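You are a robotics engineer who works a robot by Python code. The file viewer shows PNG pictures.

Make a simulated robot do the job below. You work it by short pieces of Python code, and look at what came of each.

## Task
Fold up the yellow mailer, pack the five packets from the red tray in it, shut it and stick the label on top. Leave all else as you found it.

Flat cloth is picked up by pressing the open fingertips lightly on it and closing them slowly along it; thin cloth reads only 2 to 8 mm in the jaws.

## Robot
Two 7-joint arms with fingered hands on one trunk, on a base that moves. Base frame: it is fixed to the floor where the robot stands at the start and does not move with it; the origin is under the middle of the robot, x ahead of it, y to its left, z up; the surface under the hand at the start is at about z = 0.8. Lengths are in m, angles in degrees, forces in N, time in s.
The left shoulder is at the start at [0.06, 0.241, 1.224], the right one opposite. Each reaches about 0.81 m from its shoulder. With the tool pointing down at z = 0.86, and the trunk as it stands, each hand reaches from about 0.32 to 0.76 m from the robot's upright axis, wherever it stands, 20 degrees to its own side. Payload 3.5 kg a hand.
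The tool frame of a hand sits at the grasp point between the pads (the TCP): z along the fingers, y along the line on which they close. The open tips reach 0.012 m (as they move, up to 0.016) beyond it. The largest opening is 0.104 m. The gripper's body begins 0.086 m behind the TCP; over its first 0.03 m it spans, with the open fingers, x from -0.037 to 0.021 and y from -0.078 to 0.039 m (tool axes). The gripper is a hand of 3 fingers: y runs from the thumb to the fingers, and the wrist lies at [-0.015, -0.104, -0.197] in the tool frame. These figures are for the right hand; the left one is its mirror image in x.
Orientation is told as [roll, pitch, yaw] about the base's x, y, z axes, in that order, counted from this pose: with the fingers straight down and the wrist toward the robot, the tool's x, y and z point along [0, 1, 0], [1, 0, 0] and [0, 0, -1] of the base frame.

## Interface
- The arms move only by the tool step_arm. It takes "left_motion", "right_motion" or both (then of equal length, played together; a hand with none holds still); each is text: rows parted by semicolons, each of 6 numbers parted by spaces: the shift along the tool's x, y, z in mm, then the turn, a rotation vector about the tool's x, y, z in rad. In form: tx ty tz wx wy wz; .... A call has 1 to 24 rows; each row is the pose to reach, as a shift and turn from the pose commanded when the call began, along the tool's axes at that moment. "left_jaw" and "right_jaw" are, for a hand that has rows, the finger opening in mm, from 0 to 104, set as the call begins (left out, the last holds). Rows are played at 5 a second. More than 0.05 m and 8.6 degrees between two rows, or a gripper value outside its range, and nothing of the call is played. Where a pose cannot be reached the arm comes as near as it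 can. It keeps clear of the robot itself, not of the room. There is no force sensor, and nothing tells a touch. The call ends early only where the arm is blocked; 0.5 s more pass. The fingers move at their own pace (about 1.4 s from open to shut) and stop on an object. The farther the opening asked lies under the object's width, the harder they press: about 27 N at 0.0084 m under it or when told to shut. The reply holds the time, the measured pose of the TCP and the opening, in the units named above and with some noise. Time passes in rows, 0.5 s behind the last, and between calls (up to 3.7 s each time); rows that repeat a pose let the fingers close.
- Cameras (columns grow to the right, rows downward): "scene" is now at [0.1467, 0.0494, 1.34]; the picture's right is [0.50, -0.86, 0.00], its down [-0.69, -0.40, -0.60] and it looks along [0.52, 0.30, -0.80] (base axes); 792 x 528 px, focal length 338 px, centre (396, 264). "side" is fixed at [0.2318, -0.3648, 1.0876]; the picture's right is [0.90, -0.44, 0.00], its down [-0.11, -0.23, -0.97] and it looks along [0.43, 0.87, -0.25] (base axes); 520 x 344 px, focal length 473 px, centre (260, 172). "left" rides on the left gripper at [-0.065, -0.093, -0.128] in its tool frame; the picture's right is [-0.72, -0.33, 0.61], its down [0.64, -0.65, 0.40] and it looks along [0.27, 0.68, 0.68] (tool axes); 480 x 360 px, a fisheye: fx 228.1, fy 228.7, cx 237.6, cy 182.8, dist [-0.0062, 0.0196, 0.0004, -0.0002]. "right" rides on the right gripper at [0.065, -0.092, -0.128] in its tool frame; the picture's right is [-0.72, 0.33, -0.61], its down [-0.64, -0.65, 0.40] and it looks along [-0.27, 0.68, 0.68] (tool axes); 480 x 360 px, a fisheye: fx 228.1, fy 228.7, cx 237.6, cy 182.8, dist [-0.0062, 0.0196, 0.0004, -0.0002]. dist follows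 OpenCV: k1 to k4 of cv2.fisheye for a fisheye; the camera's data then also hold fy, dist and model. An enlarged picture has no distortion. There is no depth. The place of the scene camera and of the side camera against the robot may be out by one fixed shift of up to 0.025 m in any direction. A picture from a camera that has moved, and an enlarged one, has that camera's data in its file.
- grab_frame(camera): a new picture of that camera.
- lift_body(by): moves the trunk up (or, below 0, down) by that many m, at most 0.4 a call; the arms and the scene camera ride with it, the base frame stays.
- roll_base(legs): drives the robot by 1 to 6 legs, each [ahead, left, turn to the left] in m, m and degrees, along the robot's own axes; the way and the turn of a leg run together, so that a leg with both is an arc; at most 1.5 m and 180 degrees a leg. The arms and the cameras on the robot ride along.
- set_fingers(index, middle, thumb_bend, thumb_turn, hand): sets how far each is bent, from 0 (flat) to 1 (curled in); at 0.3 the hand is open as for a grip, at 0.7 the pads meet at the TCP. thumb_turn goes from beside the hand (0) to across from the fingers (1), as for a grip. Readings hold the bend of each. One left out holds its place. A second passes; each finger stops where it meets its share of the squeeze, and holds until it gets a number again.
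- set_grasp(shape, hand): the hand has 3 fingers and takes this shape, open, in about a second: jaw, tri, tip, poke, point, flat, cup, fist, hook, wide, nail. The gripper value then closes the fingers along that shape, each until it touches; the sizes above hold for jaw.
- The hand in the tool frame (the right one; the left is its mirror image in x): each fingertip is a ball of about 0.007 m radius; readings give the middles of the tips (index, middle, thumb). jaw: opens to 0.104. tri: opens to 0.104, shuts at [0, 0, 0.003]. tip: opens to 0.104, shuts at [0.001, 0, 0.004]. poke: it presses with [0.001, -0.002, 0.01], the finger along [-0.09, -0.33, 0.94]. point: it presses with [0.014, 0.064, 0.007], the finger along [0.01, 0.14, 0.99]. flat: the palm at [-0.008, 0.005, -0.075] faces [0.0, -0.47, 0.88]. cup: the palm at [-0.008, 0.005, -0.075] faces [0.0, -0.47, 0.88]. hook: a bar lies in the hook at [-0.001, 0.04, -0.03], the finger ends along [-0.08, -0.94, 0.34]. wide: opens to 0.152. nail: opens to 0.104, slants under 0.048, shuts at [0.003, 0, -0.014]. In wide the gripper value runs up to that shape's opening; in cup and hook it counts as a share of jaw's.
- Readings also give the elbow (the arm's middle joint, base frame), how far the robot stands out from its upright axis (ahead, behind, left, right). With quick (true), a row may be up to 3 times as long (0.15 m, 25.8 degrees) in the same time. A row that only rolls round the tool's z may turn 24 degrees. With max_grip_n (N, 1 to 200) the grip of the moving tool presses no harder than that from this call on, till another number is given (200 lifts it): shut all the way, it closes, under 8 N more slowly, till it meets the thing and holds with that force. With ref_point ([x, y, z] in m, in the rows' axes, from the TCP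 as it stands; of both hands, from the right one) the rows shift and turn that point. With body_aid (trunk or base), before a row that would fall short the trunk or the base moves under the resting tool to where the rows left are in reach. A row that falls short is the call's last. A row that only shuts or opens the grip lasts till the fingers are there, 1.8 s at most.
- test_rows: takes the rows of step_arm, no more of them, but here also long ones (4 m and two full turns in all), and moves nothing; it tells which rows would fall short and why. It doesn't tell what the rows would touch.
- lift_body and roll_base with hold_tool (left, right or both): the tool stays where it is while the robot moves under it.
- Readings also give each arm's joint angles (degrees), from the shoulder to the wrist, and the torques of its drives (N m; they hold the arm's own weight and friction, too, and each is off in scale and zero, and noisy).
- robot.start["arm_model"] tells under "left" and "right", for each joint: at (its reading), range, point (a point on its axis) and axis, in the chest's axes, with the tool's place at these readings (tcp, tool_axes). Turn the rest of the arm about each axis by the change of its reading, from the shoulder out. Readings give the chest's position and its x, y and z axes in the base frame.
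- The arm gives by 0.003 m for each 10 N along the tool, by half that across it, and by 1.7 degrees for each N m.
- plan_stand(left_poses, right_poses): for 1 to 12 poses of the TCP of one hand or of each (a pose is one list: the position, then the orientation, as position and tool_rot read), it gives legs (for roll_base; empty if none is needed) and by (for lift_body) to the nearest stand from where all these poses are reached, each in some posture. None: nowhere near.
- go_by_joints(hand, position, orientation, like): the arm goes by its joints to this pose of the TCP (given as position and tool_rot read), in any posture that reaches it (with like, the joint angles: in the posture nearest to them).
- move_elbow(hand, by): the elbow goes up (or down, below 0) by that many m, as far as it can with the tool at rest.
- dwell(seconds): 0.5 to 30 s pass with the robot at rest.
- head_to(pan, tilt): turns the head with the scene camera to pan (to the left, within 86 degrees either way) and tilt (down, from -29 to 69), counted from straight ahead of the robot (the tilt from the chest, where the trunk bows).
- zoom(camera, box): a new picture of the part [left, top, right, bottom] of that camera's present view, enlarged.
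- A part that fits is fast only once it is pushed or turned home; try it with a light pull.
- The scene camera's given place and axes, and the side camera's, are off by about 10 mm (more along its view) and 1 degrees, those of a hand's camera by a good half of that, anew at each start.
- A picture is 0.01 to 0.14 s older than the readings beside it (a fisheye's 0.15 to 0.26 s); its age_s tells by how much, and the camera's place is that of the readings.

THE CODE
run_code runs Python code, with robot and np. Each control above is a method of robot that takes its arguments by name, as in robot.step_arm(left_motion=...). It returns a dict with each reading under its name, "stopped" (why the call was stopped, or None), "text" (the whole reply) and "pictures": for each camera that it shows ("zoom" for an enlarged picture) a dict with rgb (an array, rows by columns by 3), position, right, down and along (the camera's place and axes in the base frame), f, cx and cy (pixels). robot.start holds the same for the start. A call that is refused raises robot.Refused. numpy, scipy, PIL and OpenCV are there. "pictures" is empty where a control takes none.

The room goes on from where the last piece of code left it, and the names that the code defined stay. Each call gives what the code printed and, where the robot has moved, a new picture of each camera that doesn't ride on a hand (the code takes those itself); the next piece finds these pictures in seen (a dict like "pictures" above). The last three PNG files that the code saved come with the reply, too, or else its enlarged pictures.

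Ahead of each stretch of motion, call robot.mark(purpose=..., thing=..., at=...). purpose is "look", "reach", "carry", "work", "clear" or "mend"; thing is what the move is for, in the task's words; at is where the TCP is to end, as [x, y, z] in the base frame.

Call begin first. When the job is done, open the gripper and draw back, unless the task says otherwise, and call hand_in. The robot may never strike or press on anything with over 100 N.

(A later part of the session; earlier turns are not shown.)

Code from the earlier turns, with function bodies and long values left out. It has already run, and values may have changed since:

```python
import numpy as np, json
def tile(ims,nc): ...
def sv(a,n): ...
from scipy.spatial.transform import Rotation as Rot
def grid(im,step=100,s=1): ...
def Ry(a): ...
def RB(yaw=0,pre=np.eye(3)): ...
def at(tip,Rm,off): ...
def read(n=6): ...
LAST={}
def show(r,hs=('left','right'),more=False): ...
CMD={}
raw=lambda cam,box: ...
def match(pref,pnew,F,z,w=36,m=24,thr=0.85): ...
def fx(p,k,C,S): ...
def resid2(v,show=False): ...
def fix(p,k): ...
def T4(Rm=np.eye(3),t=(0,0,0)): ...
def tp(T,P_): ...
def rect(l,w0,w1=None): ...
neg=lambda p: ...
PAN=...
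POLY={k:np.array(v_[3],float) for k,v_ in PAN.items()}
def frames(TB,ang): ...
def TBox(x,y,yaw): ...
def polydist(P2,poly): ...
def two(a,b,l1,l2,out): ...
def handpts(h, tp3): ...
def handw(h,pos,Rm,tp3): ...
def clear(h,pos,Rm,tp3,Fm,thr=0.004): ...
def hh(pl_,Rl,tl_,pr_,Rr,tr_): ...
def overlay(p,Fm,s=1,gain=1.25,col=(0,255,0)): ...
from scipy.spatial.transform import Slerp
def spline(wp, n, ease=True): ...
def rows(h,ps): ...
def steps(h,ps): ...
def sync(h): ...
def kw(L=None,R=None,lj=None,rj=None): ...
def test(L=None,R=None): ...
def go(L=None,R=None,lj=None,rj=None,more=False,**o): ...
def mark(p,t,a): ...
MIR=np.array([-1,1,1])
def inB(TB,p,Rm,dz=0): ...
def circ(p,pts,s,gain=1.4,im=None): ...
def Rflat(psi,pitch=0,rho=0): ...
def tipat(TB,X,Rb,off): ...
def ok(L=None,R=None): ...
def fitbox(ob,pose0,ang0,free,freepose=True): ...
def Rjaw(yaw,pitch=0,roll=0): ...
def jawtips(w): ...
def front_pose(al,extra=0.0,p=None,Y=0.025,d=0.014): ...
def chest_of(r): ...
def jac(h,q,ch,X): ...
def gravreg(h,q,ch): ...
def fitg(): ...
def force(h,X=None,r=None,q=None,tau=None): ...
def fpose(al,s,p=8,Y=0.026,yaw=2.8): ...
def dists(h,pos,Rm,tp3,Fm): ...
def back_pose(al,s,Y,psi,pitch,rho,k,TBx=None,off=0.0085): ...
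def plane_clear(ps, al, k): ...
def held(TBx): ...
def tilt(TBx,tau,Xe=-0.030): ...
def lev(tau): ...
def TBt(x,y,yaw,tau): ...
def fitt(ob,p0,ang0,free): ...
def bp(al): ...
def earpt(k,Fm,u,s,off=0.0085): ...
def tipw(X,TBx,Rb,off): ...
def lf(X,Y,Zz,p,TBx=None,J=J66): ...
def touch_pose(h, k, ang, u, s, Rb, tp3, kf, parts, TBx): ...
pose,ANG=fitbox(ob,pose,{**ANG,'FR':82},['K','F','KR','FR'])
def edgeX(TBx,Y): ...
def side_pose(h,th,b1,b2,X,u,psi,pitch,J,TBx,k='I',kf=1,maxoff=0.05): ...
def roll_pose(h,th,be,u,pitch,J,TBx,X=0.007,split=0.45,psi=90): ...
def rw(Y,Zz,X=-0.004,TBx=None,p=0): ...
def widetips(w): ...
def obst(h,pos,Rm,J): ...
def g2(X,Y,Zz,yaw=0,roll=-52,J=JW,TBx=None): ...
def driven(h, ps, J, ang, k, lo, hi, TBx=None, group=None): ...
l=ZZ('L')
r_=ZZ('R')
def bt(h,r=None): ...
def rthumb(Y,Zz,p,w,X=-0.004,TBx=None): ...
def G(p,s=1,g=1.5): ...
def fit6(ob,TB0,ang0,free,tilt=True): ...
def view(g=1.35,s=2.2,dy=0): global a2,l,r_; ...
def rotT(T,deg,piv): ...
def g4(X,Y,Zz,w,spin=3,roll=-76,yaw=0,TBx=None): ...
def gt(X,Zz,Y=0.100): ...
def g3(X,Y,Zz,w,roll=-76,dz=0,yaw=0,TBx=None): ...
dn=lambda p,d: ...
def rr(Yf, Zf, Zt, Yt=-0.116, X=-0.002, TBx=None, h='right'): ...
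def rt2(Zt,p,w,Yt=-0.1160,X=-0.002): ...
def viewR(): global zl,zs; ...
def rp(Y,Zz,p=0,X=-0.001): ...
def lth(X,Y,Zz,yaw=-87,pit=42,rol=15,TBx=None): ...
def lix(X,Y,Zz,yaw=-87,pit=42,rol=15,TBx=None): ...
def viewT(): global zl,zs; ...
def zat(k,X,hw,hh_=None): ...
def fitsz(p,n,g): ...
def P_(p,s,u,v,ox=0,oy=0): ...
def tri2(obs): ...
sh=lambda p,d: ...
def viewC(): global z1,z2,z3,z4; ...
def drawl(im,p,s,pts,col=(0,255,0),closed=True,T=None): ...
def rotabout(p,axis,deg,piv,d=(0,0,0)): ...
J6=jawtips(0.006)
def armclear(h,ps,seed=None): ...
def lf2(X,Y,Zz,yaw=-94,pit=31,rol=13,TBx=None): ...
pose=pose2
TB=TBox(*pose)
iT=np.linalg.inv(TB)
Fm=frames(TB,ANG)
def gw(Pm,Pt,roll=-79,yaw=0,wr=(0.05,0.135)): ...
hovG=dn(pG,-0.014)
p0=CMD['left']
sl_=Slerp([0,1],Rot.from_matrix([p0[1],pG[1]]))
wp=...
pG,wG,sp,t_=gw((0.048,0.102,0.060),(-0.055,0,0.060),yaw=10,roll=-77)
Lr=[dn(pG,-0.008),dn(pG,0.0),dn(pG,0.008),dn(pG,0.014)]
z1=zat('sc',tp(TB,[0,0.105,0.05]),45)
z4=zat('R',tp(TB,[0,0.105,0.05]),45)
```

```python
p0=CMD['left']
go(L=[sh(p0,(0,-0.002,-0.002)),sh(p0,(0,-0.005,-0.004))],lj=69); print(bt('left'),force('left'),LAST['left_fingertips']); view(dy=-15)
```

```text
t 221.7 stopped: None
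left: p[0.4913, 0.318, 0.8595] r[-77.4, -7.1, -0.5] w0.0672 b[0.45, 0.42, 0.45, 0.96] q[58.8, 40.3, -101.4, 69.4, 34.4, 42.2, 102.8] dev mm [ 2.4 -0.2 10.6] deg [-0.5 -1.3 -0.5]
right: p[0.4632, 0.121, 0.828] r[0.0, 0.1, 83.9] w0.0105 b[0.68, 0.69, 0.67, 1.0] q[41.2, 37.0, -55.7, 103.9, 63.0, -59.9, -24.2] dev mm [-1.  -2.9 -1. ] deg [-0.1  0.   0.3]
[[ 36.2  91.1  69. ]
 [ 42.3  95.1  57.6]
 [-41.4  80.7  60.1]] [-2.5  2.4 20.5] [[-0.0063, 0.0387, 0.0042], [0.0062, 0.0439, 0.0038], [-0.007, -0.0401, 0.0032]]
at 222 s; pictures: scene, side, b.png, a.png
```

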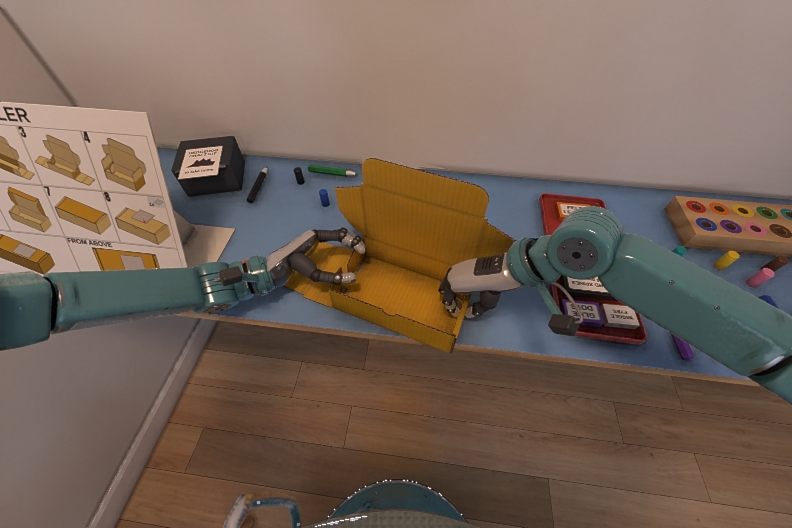

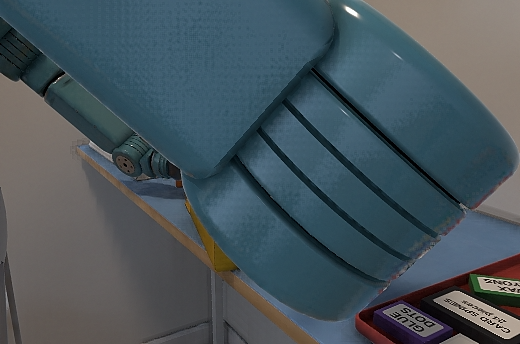

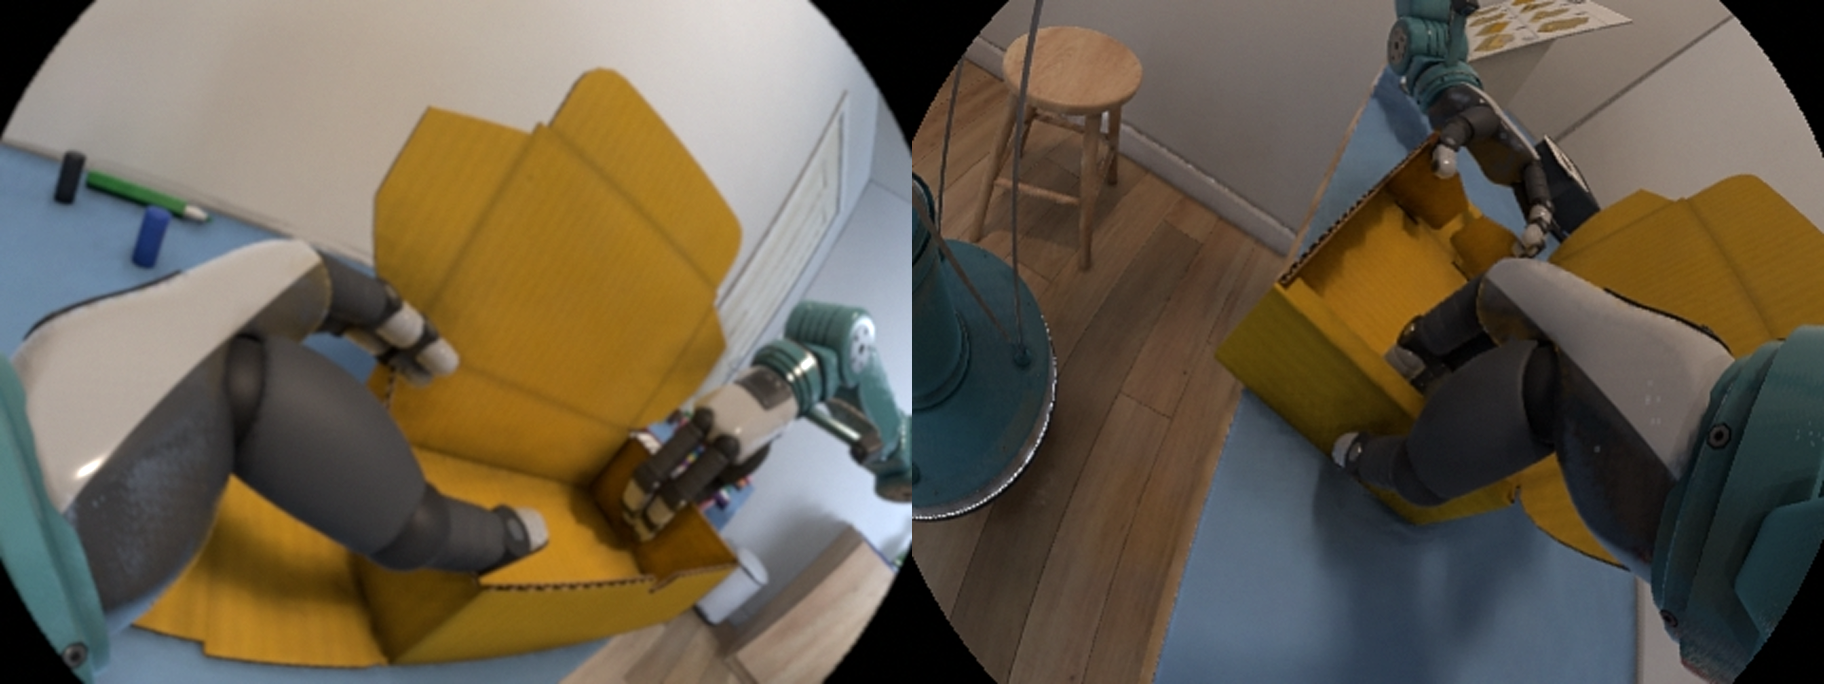

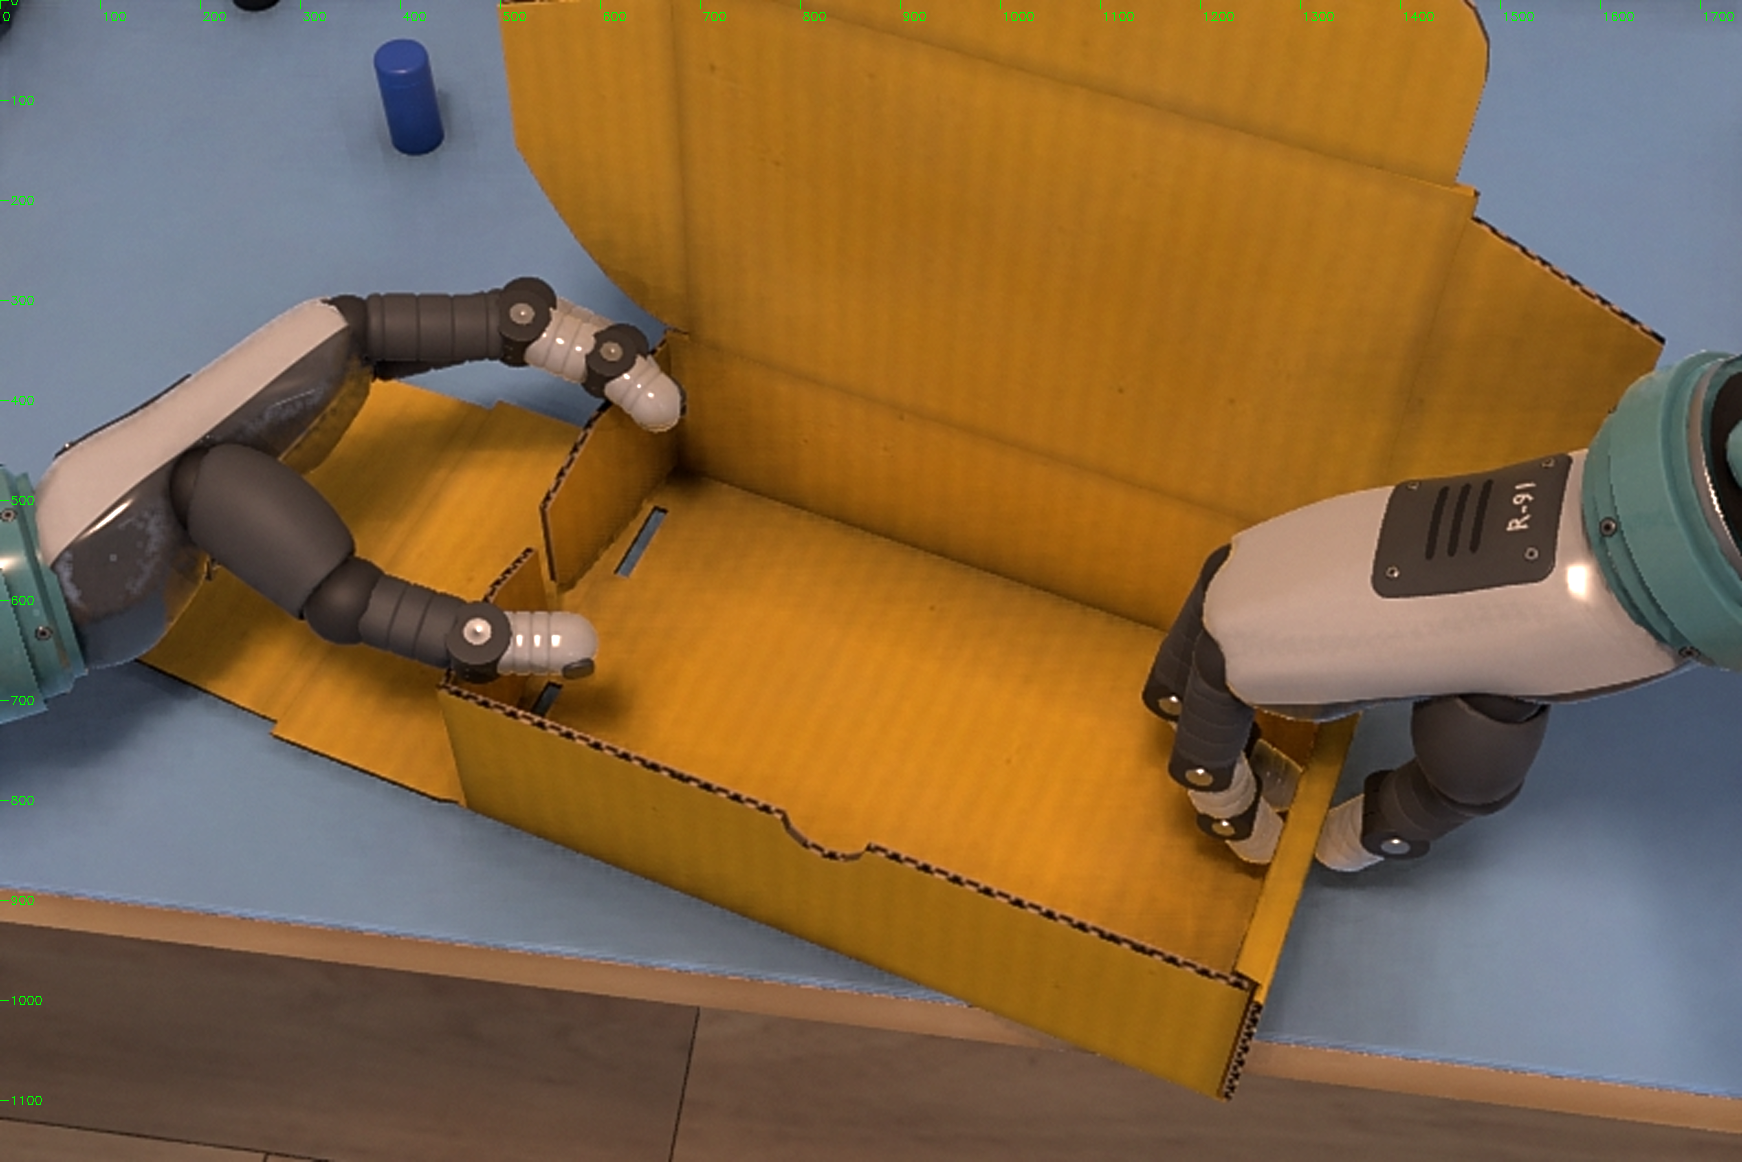

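```python
pR=CMD['right']
mark('work','yellow mailer: press the right inner wall out against the ears',pR[0])
go(R=[sh(pR,(0,0,0.001))]*2,rj=0,max_grip_n=200); print(bt('right'),force('left'),force('right')); view(dy=-15)
```

```text
t 222.8 stopped: None
left: p[0.4917, 0.3166, 0.8607] r[-77.4, -7.2, -0.5] w0.0632 b[0.45, 0.45, 0.46, 0.97] q[58.8, 40.4, -101.3, 69.6, 34.4, 42.0, 102.8] dev mm [ 2.8 -1.6 11.8] deg [-0.5 -1.4 -0.5]
right: p[0.463, 0.1218, 0.8289] r[0.0, 0.1, 83.9] w0.0075 b[0.69, 0.69, 0.67, 1.0] q[41.3, 37.0, -55.7, 104.0, 63.1, -60.0, -24.2] dev mm [-1.2 -2.1 -1.1] deg [-0.1  0.   0.3]
[[  -7.7  -97.3   25.5]
 [  11.7  -97.3   25.6]
 [   0.2 -115.8   26.3]] [-0.6  1.4 19.2] [1.3 0.7 0.4]
at 223 s; pictures: scene, side, b.png, a.png
```

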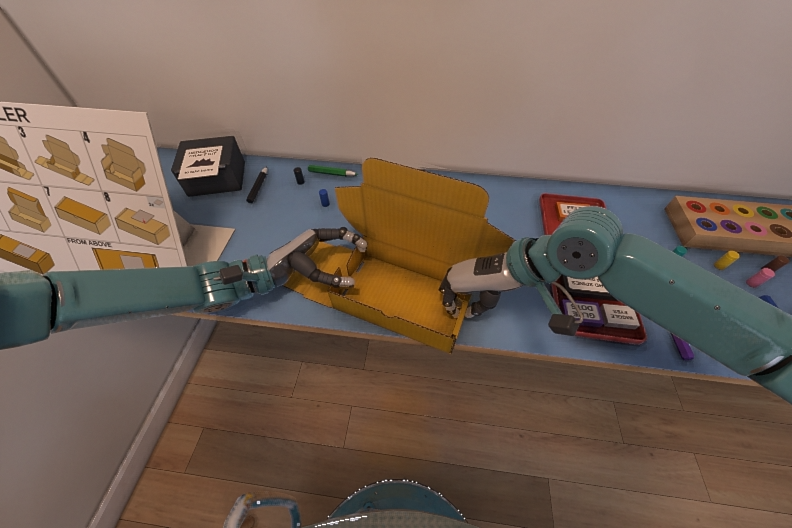

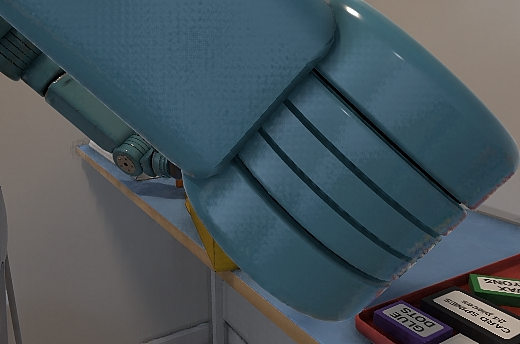

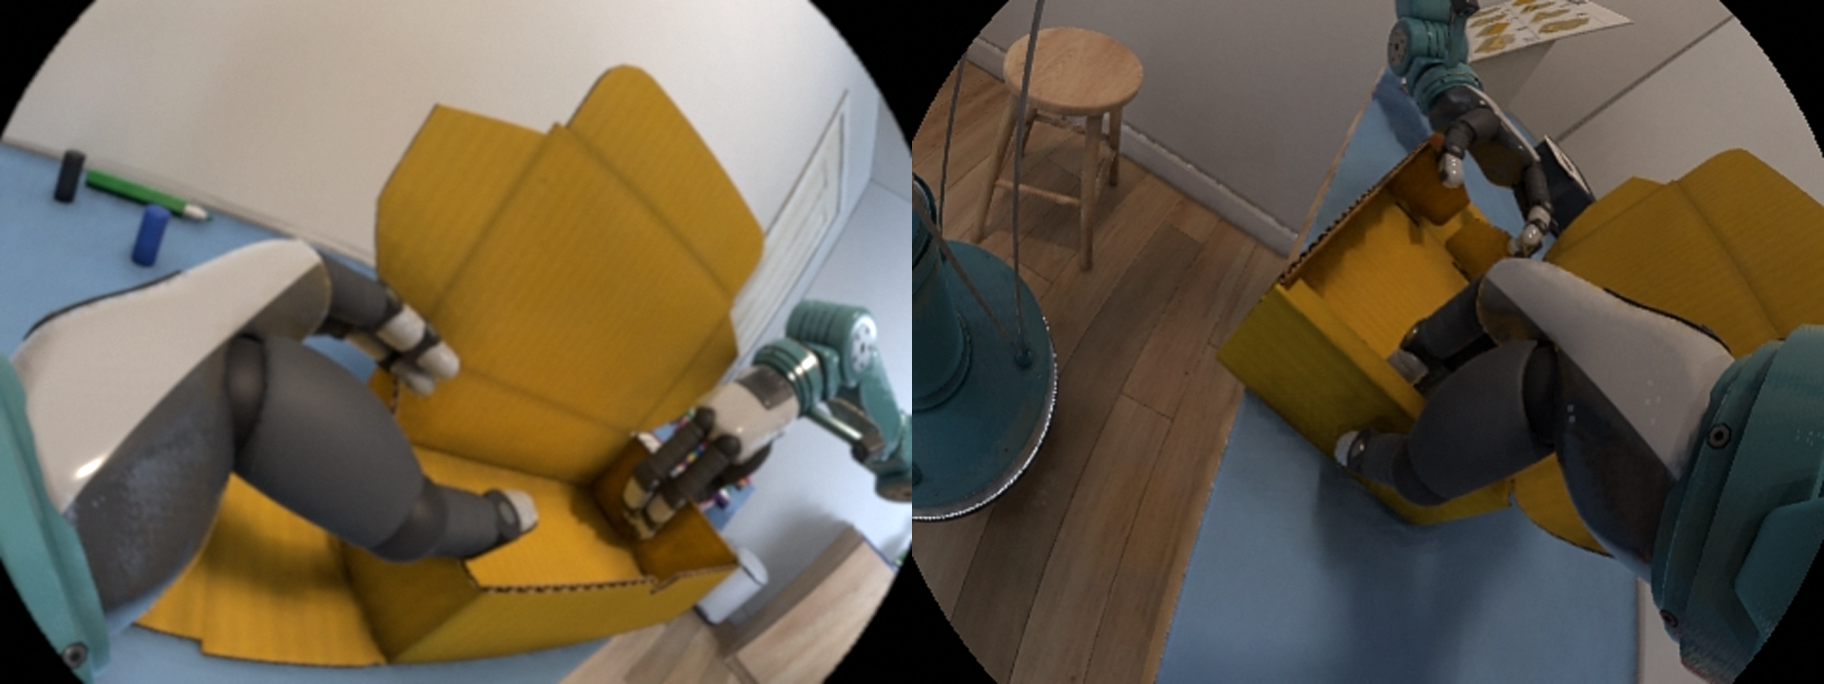

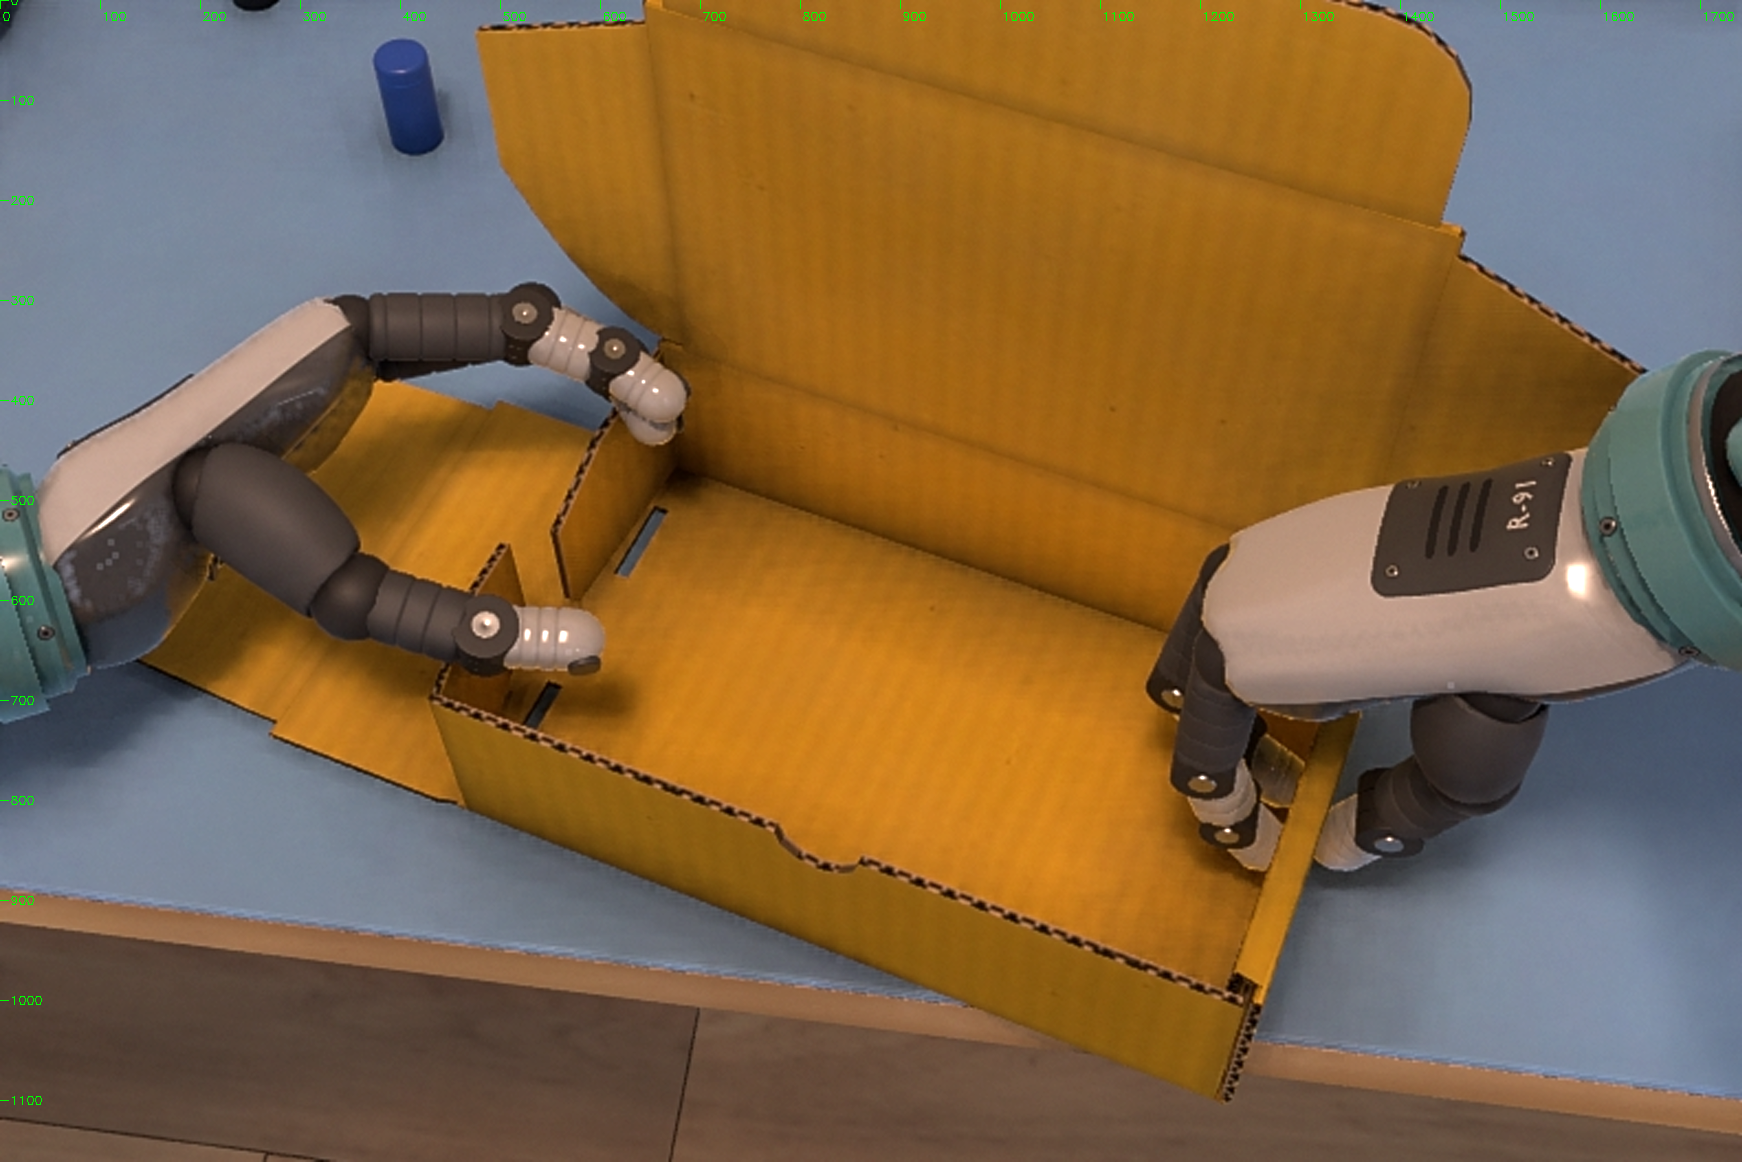

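```python
import inspect
print(pose, LAST.get('time') if isinstance(LAST,dict) else None)
cp=tp(TB,[-0.061,-0.104,0.058])
viewC()
```

```text
[ 0.4794043   0.22767284 -8.74407517] None
at 223 s; pictures: a.png, b.png
```

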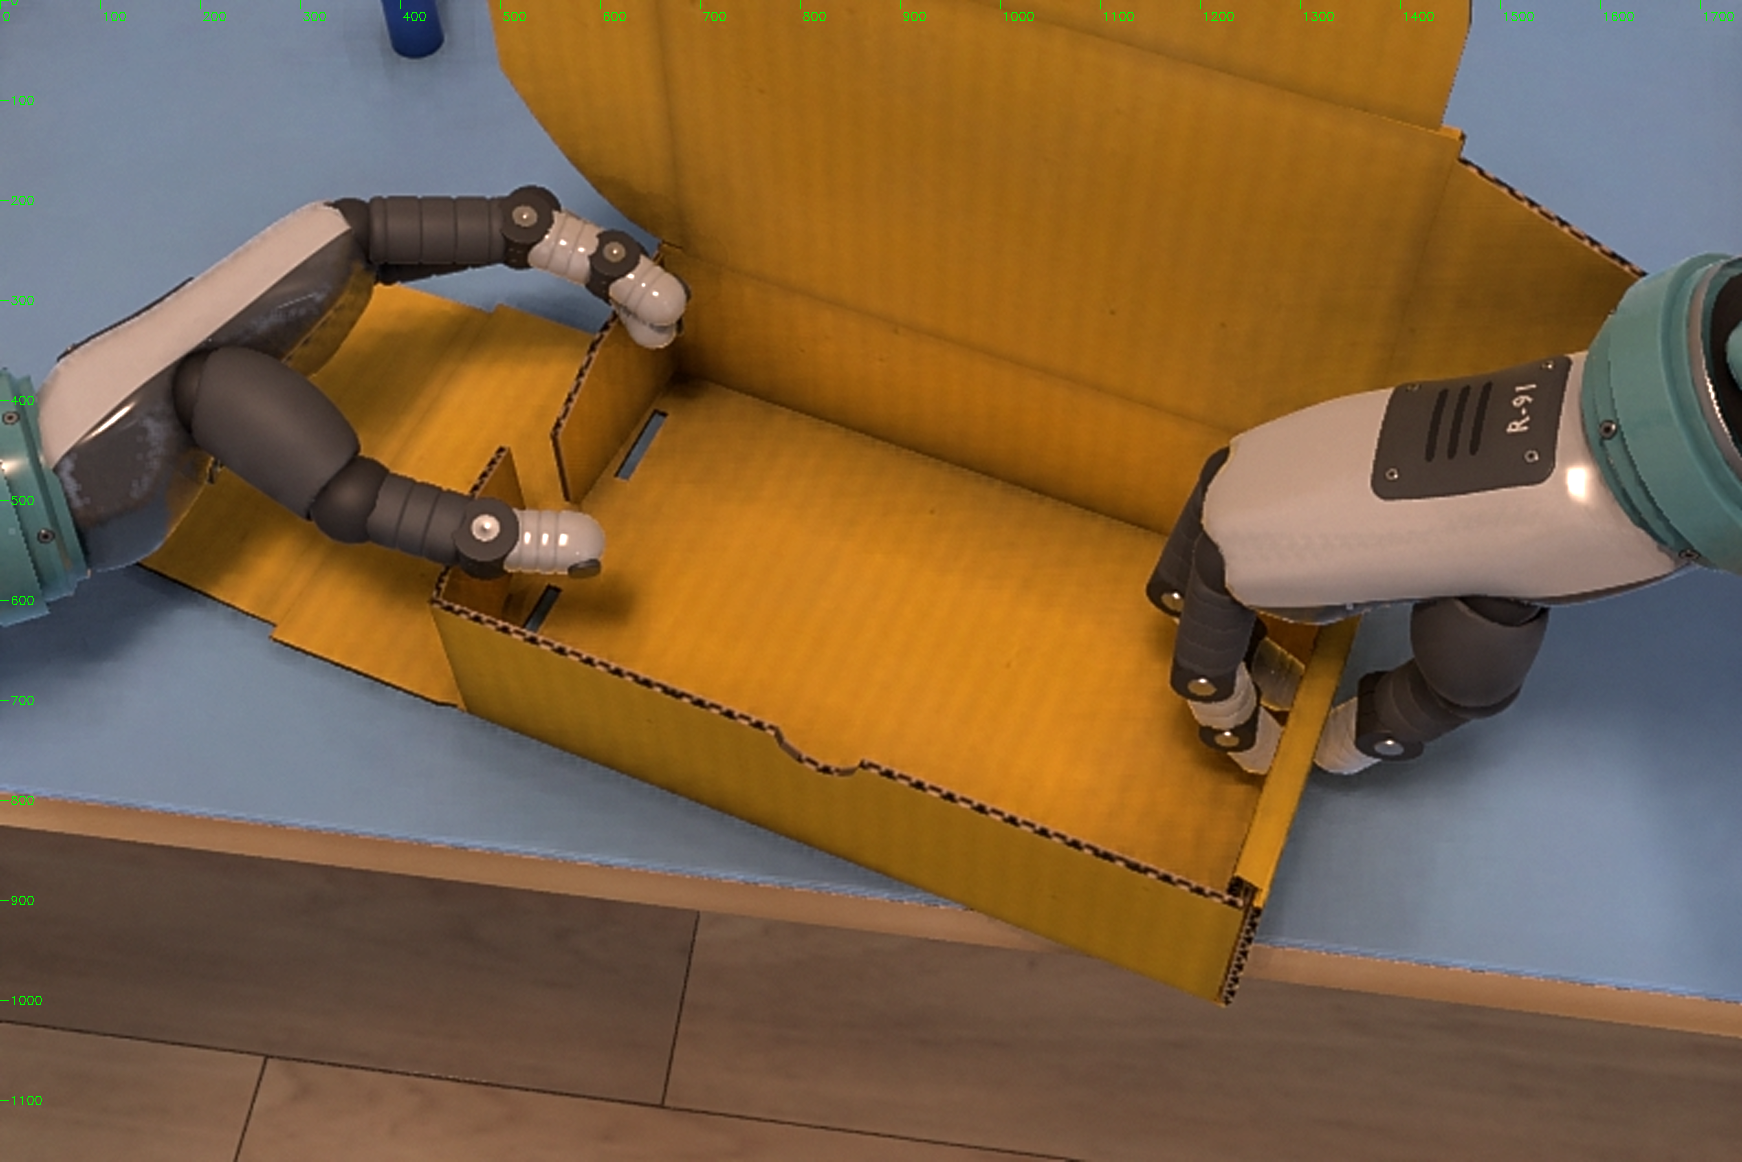

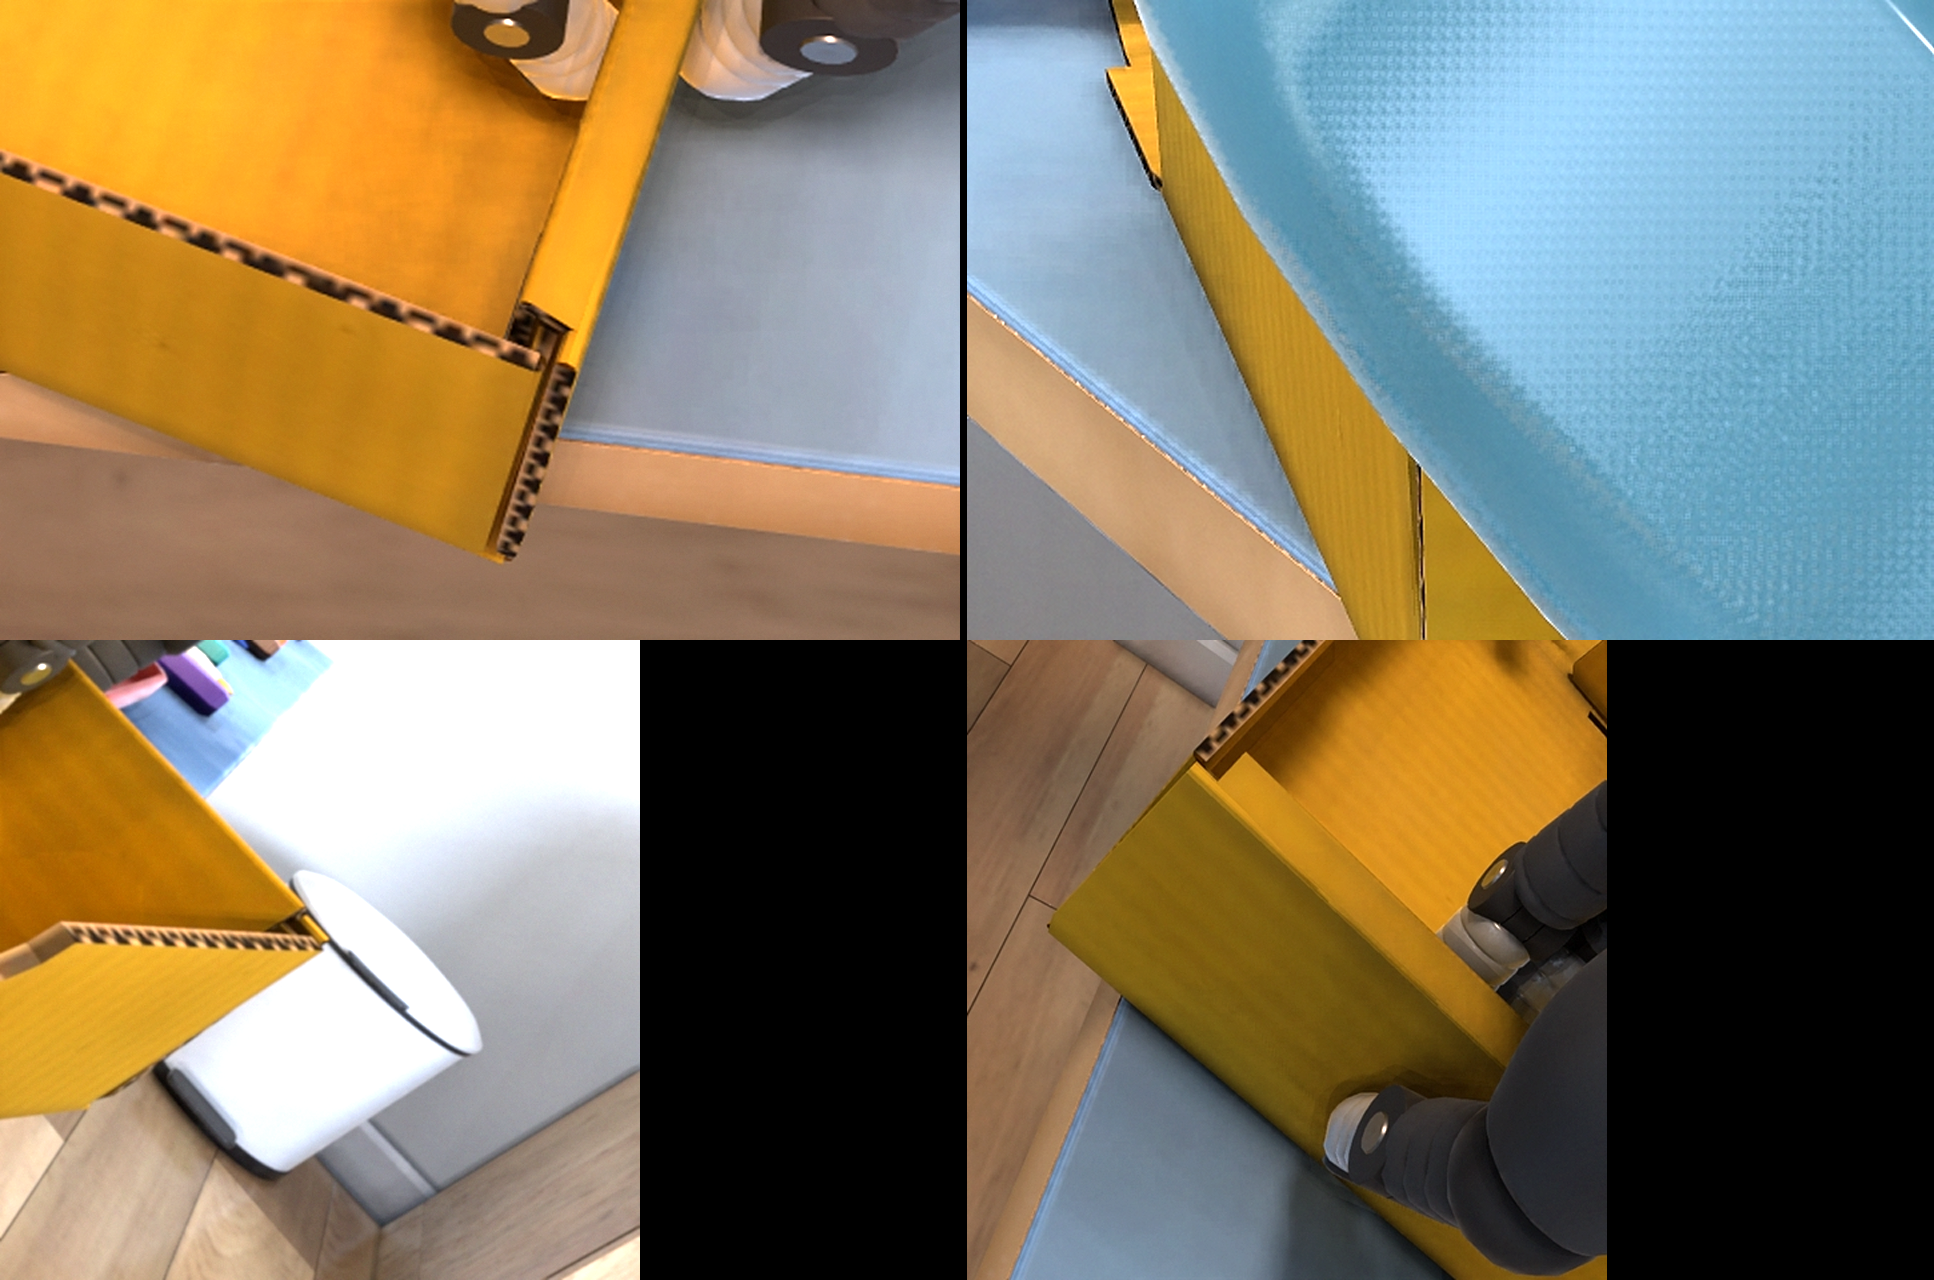

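```python
print(ANG)
for k,v in POLY.items(): print(k, np.round(np.array(v)*1000,1).tolist())
print(LAST['text'])
```

```text
{'F': 83.4, 'FR': 98, 'FL': 68.9, 'K': 82.4, 'lid': -0.5, 'DR': 2.5, 'KR': 98, 'KL': 71.1, 'RO': 88.6, 'RS': 65, 'RI': 113, 'DL': 1.0, 'LO': 0}
F [[0.0, -104.5], [57.0, -104.5], [57.0, 104.5], [0.0, 104.5]]
K [[0.0, -104.5], [57.5, -104.5], [57.5, 104.5], [0.0, 104.5]]
FR [[0.0, -55.0], [35.0, -53.0], [59.5, -40.0], [59.5, -6.0], [55.0, -2.0], [0.0, -2.0]]
FL [[0.0, 2.0], [55.0, 2.0], [59.5, 6.0], [59.5, 40.0], [35.0, 53.0], [0.0, 55.0]]
KR [[0.0, 2.0], [55.0, 2.0], [59.5, 6.0], [59.5, 40.0], [35.0, 53.0], [0.0, 55.0]]
KL [[0.0, -55.0], [35.0, -53.0], [59.5, -40.0], [59.5, -6.0], [55.0, -2.0], [0.0, -2.0]]
lid [[0.0, -96.5], [124.0, -96.5], [124.0, 96.5], [0.0, 96.5]]
DR [[0.0, 2.0], [10.0, 5.0], [20.0, 12.0], [35.0, 32.0], [48.5, 54.0], [48.5, 100.0], [0.0, 117.0]]
DL [[0.0, -117.0], [48.5, -100.0], [48.5, -54.0], [35.0, -32.0], [20.0, -12.0], [10.0, -5.0], [0.0, -2.0]]
tuck [[0.0, -91.5], [34.0, -91.5], [46.0, -86.0], [52.0, -73.0], [52.0, 73.0], [46.0, 86.0], [34.0, 91.5], [0.0, 91.5]]
RO [[0.0, -65.0], [57.0, -65.0], [57.0, 65.0], [0.0, 65.0]]
RS [[0.0, -61.0], [7.5, -61.0], [7.5, 61.0], [0.0, 61.0]]
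RI [[0.0, -61.0], [54.5, -58.0], [54.5, 58.0], [0.0, 61.0]]
LO [[0.0, -65.0], [57.0, -65.0], [57.0, 65.0], [0.0, 65.0]]
LS [[0.0, -61.0], [7.5, -61.0], [7.5, 61.0], [0.0, 61.0]]
LI [[0.0, -61.0], [54.5, -58.0], [54.5, 58.0], [0.0, 61.0]]
base [[-63.5, -108.0], [63.5, -108.0], [63.5, 108.0], [-63.5, 108.0]]
t: 222.8
left_position: [0.4917, 0.3166, 0.8607]
left_tool_rot: [-77.4, -7.2, -0.5]
left_gripper_width: 0.0632
left_shape: wide
left_bend: [0.45, 0.45, 0.46, 0.97]
left_fingertips: [[-0.0063, 0.0387, 0.0042], [0.0075, 0.0382, 0.0026], [-0.0058, -0.036, 0.0037]]
left_joint angles: [58.8, 40.4, -101.3, 69.6, 34.4, 42.0, 102.8]
left_joint torques: [2.22, 3.73, -2.4, -1.5, -1.33, -3.13, -0.56]
left_elbow: [0.1976, 0.5858, 1.0652]
right_position: [0.463, 0.1218, 0.8289]
right_tool_rot: [0.0, 0.1, 83.9]
right_gripper_width: 0.0075
right_shape: jaw
right_bend: [0.69, 0.69, 0.67, 1.0]
right_fingertips: [[0.0071, 0.0102, 0.0029], [-0.0123, 0.0093, 0.0028], [0.0001, -0.0087, 0.0021]]
right_joint angles: [41.3, 37.0, -55.7, 104.0, 63.1, -60.0, -24.2]
right_joint torques: [11.58, 2.23, 4.09, 3.52, 0.44, 0.07, 0.29]
right_elbow: [0.3237, -0.2231, 1.0264]
right joints allow a turn about the tool's z of: [130.0, -170.0]
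trunk travel left (down, up): [-0.32, 0.434]
robot x, y, heading: [0.0282, 0.1279, 11.0]
stands out: [0.566, 0.24, 0.482, 0.478]
chest position: [0.0682, 0.138, 1.2265]
chest axes: [[0.9753, 0.1912, -0.1105], [-0.1923, 0.9813, 0.0], [0.1085, 0.0212, 0.9939]]
head pan, tilt: [2.1, 53.9]
at 223 s; pictures: none, as the robot has not moved
```

```python
print(PAN)
y1=zat('sc',tp(TB,[-0.06,-0.102,0.03]),17); y4=zat('R',tp(TB,[-0.06,-0.104,0.03]),36)
an={**ANG,'F':87,'K':91,'FL':83,'KL':88,'FR':91,'KR':91,'RO':89,'RS':62,'RI':119}
Fm=frames(TB,an); sub={k:Fm[k] for k in ('F','RO','RS','FR')}
sy1=900/y1['rgb'].shape[0]; sy4=900/y4['rgb'].shape[0]
sv(tile([grid(G(y1,sy1,1.9)),grid(G(y4,sy4,1.9))],2),'a.png')
sv(tile([overlay(y1,sub,sy1,1.9),overlay(y4,sub,sy4,1.9)],2),'b.png')
```

```text
{'F': ('base', (-0.0635, 0), 180, [(0, -0.1045), (0.057, -0.1045), (0.057, 0.1045), (0, 0.1045)]), 'K': ('base', (0.0635, 0), 0, [(0, -0.1045), (0.0575, -0.1045), (0.0575, 0.1045), (0, 0.1045)]), 'FR': ('F', (0, 0.1045), 90, [(0, -0.055), (0.035, -0.053), (0.0595, -0.04), (0.0595, -0.006), (0.055, -0.002), (0, -0.002)]), 'FL': ('F', (0, -0.1045), -90, [(0, 0.002), (0.055, 0.002), (0.0595, 0.006), (0.0595, 0.04), (0.035, 0.053), (0, 0.055)]), 'KR': ('K', (0, -0.1045), -90, [(0, 0.002), (0.055, 0.002), (0.0595, 0.006), (0.0595, 0.04), (0.035, 0.053), (0, 0.055)]), 'KL': ('K', (0, 0.1045), 90, [(0, -0.055), (0.035, -0.053), (0.0595, -0.04), (0.0595, -0.006), (0.055, -0.002), (0, -0.002)]), 'lid': ('K', (0.0575, 0), 0, [(0, -0.0965), (0.124, -0.0965), (0.124, 0.0965), (0, 0.0965)]), 'DR': ('lid', (0, -0.0965), -90, [(0, 0.002), (0.01, 0.005), (0.02, 0.012), (0.035, 0.032), (0.0485, 0.054), (0.0485, 0.1), (0, 0.117)]), 'DL': ('lid', (0, 0.0965), 90, [(0, -0.117), (0.0485, -0.1), (0.0485, -0.054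), (0.035, -0.032), (0.02, -0.012), (0.01, -0.005), (0, -0.002)]), 'tuck': ('lid', (0.124, 0), 0, [(0, -0.0915), (0.034, -0.0915), (0.046, -0.086), (0.052, -0.073), (0.052, 0.073), (0.046, 0.086), (0.034, 0.0915), (0, 0.0915)]), 'RO': ('base', (0, -0.108), -90, [(0, -0.065), (0.057, -0.065), (0.057, 0.065), (0, 0.065)]), 'RS': ('RO', (0.057, 0), 0, [(0, -0.061), (0.0075, -0.061), (0.0075, 0.061), (0, 0.061)]), 'RI': ('RS', (0.0075, 0), 0, [(0, -0.061), (0.0545, -0.058), (0.0545, 0.058), (0, 0.061)]), 'LO': ('base', (0, 0.108), 90, [(0, -0.065), (0.057, -0.065), (0.057, 0.065), (0, 0.065)]), 'LS': ('LO', (0.057, 0), 0, [(0, -0.061), (0.0075, -0.061), (0.0075, 0.061), (0, 0.061)]), 'LI': ('LS', (0.0075, 0), 0, [(0, -0.061), (0.0545, -0.058), (0.0545, 0.058), (0, 0.061)])}
at 223 s; pictures: none, as the robot has not moved
```

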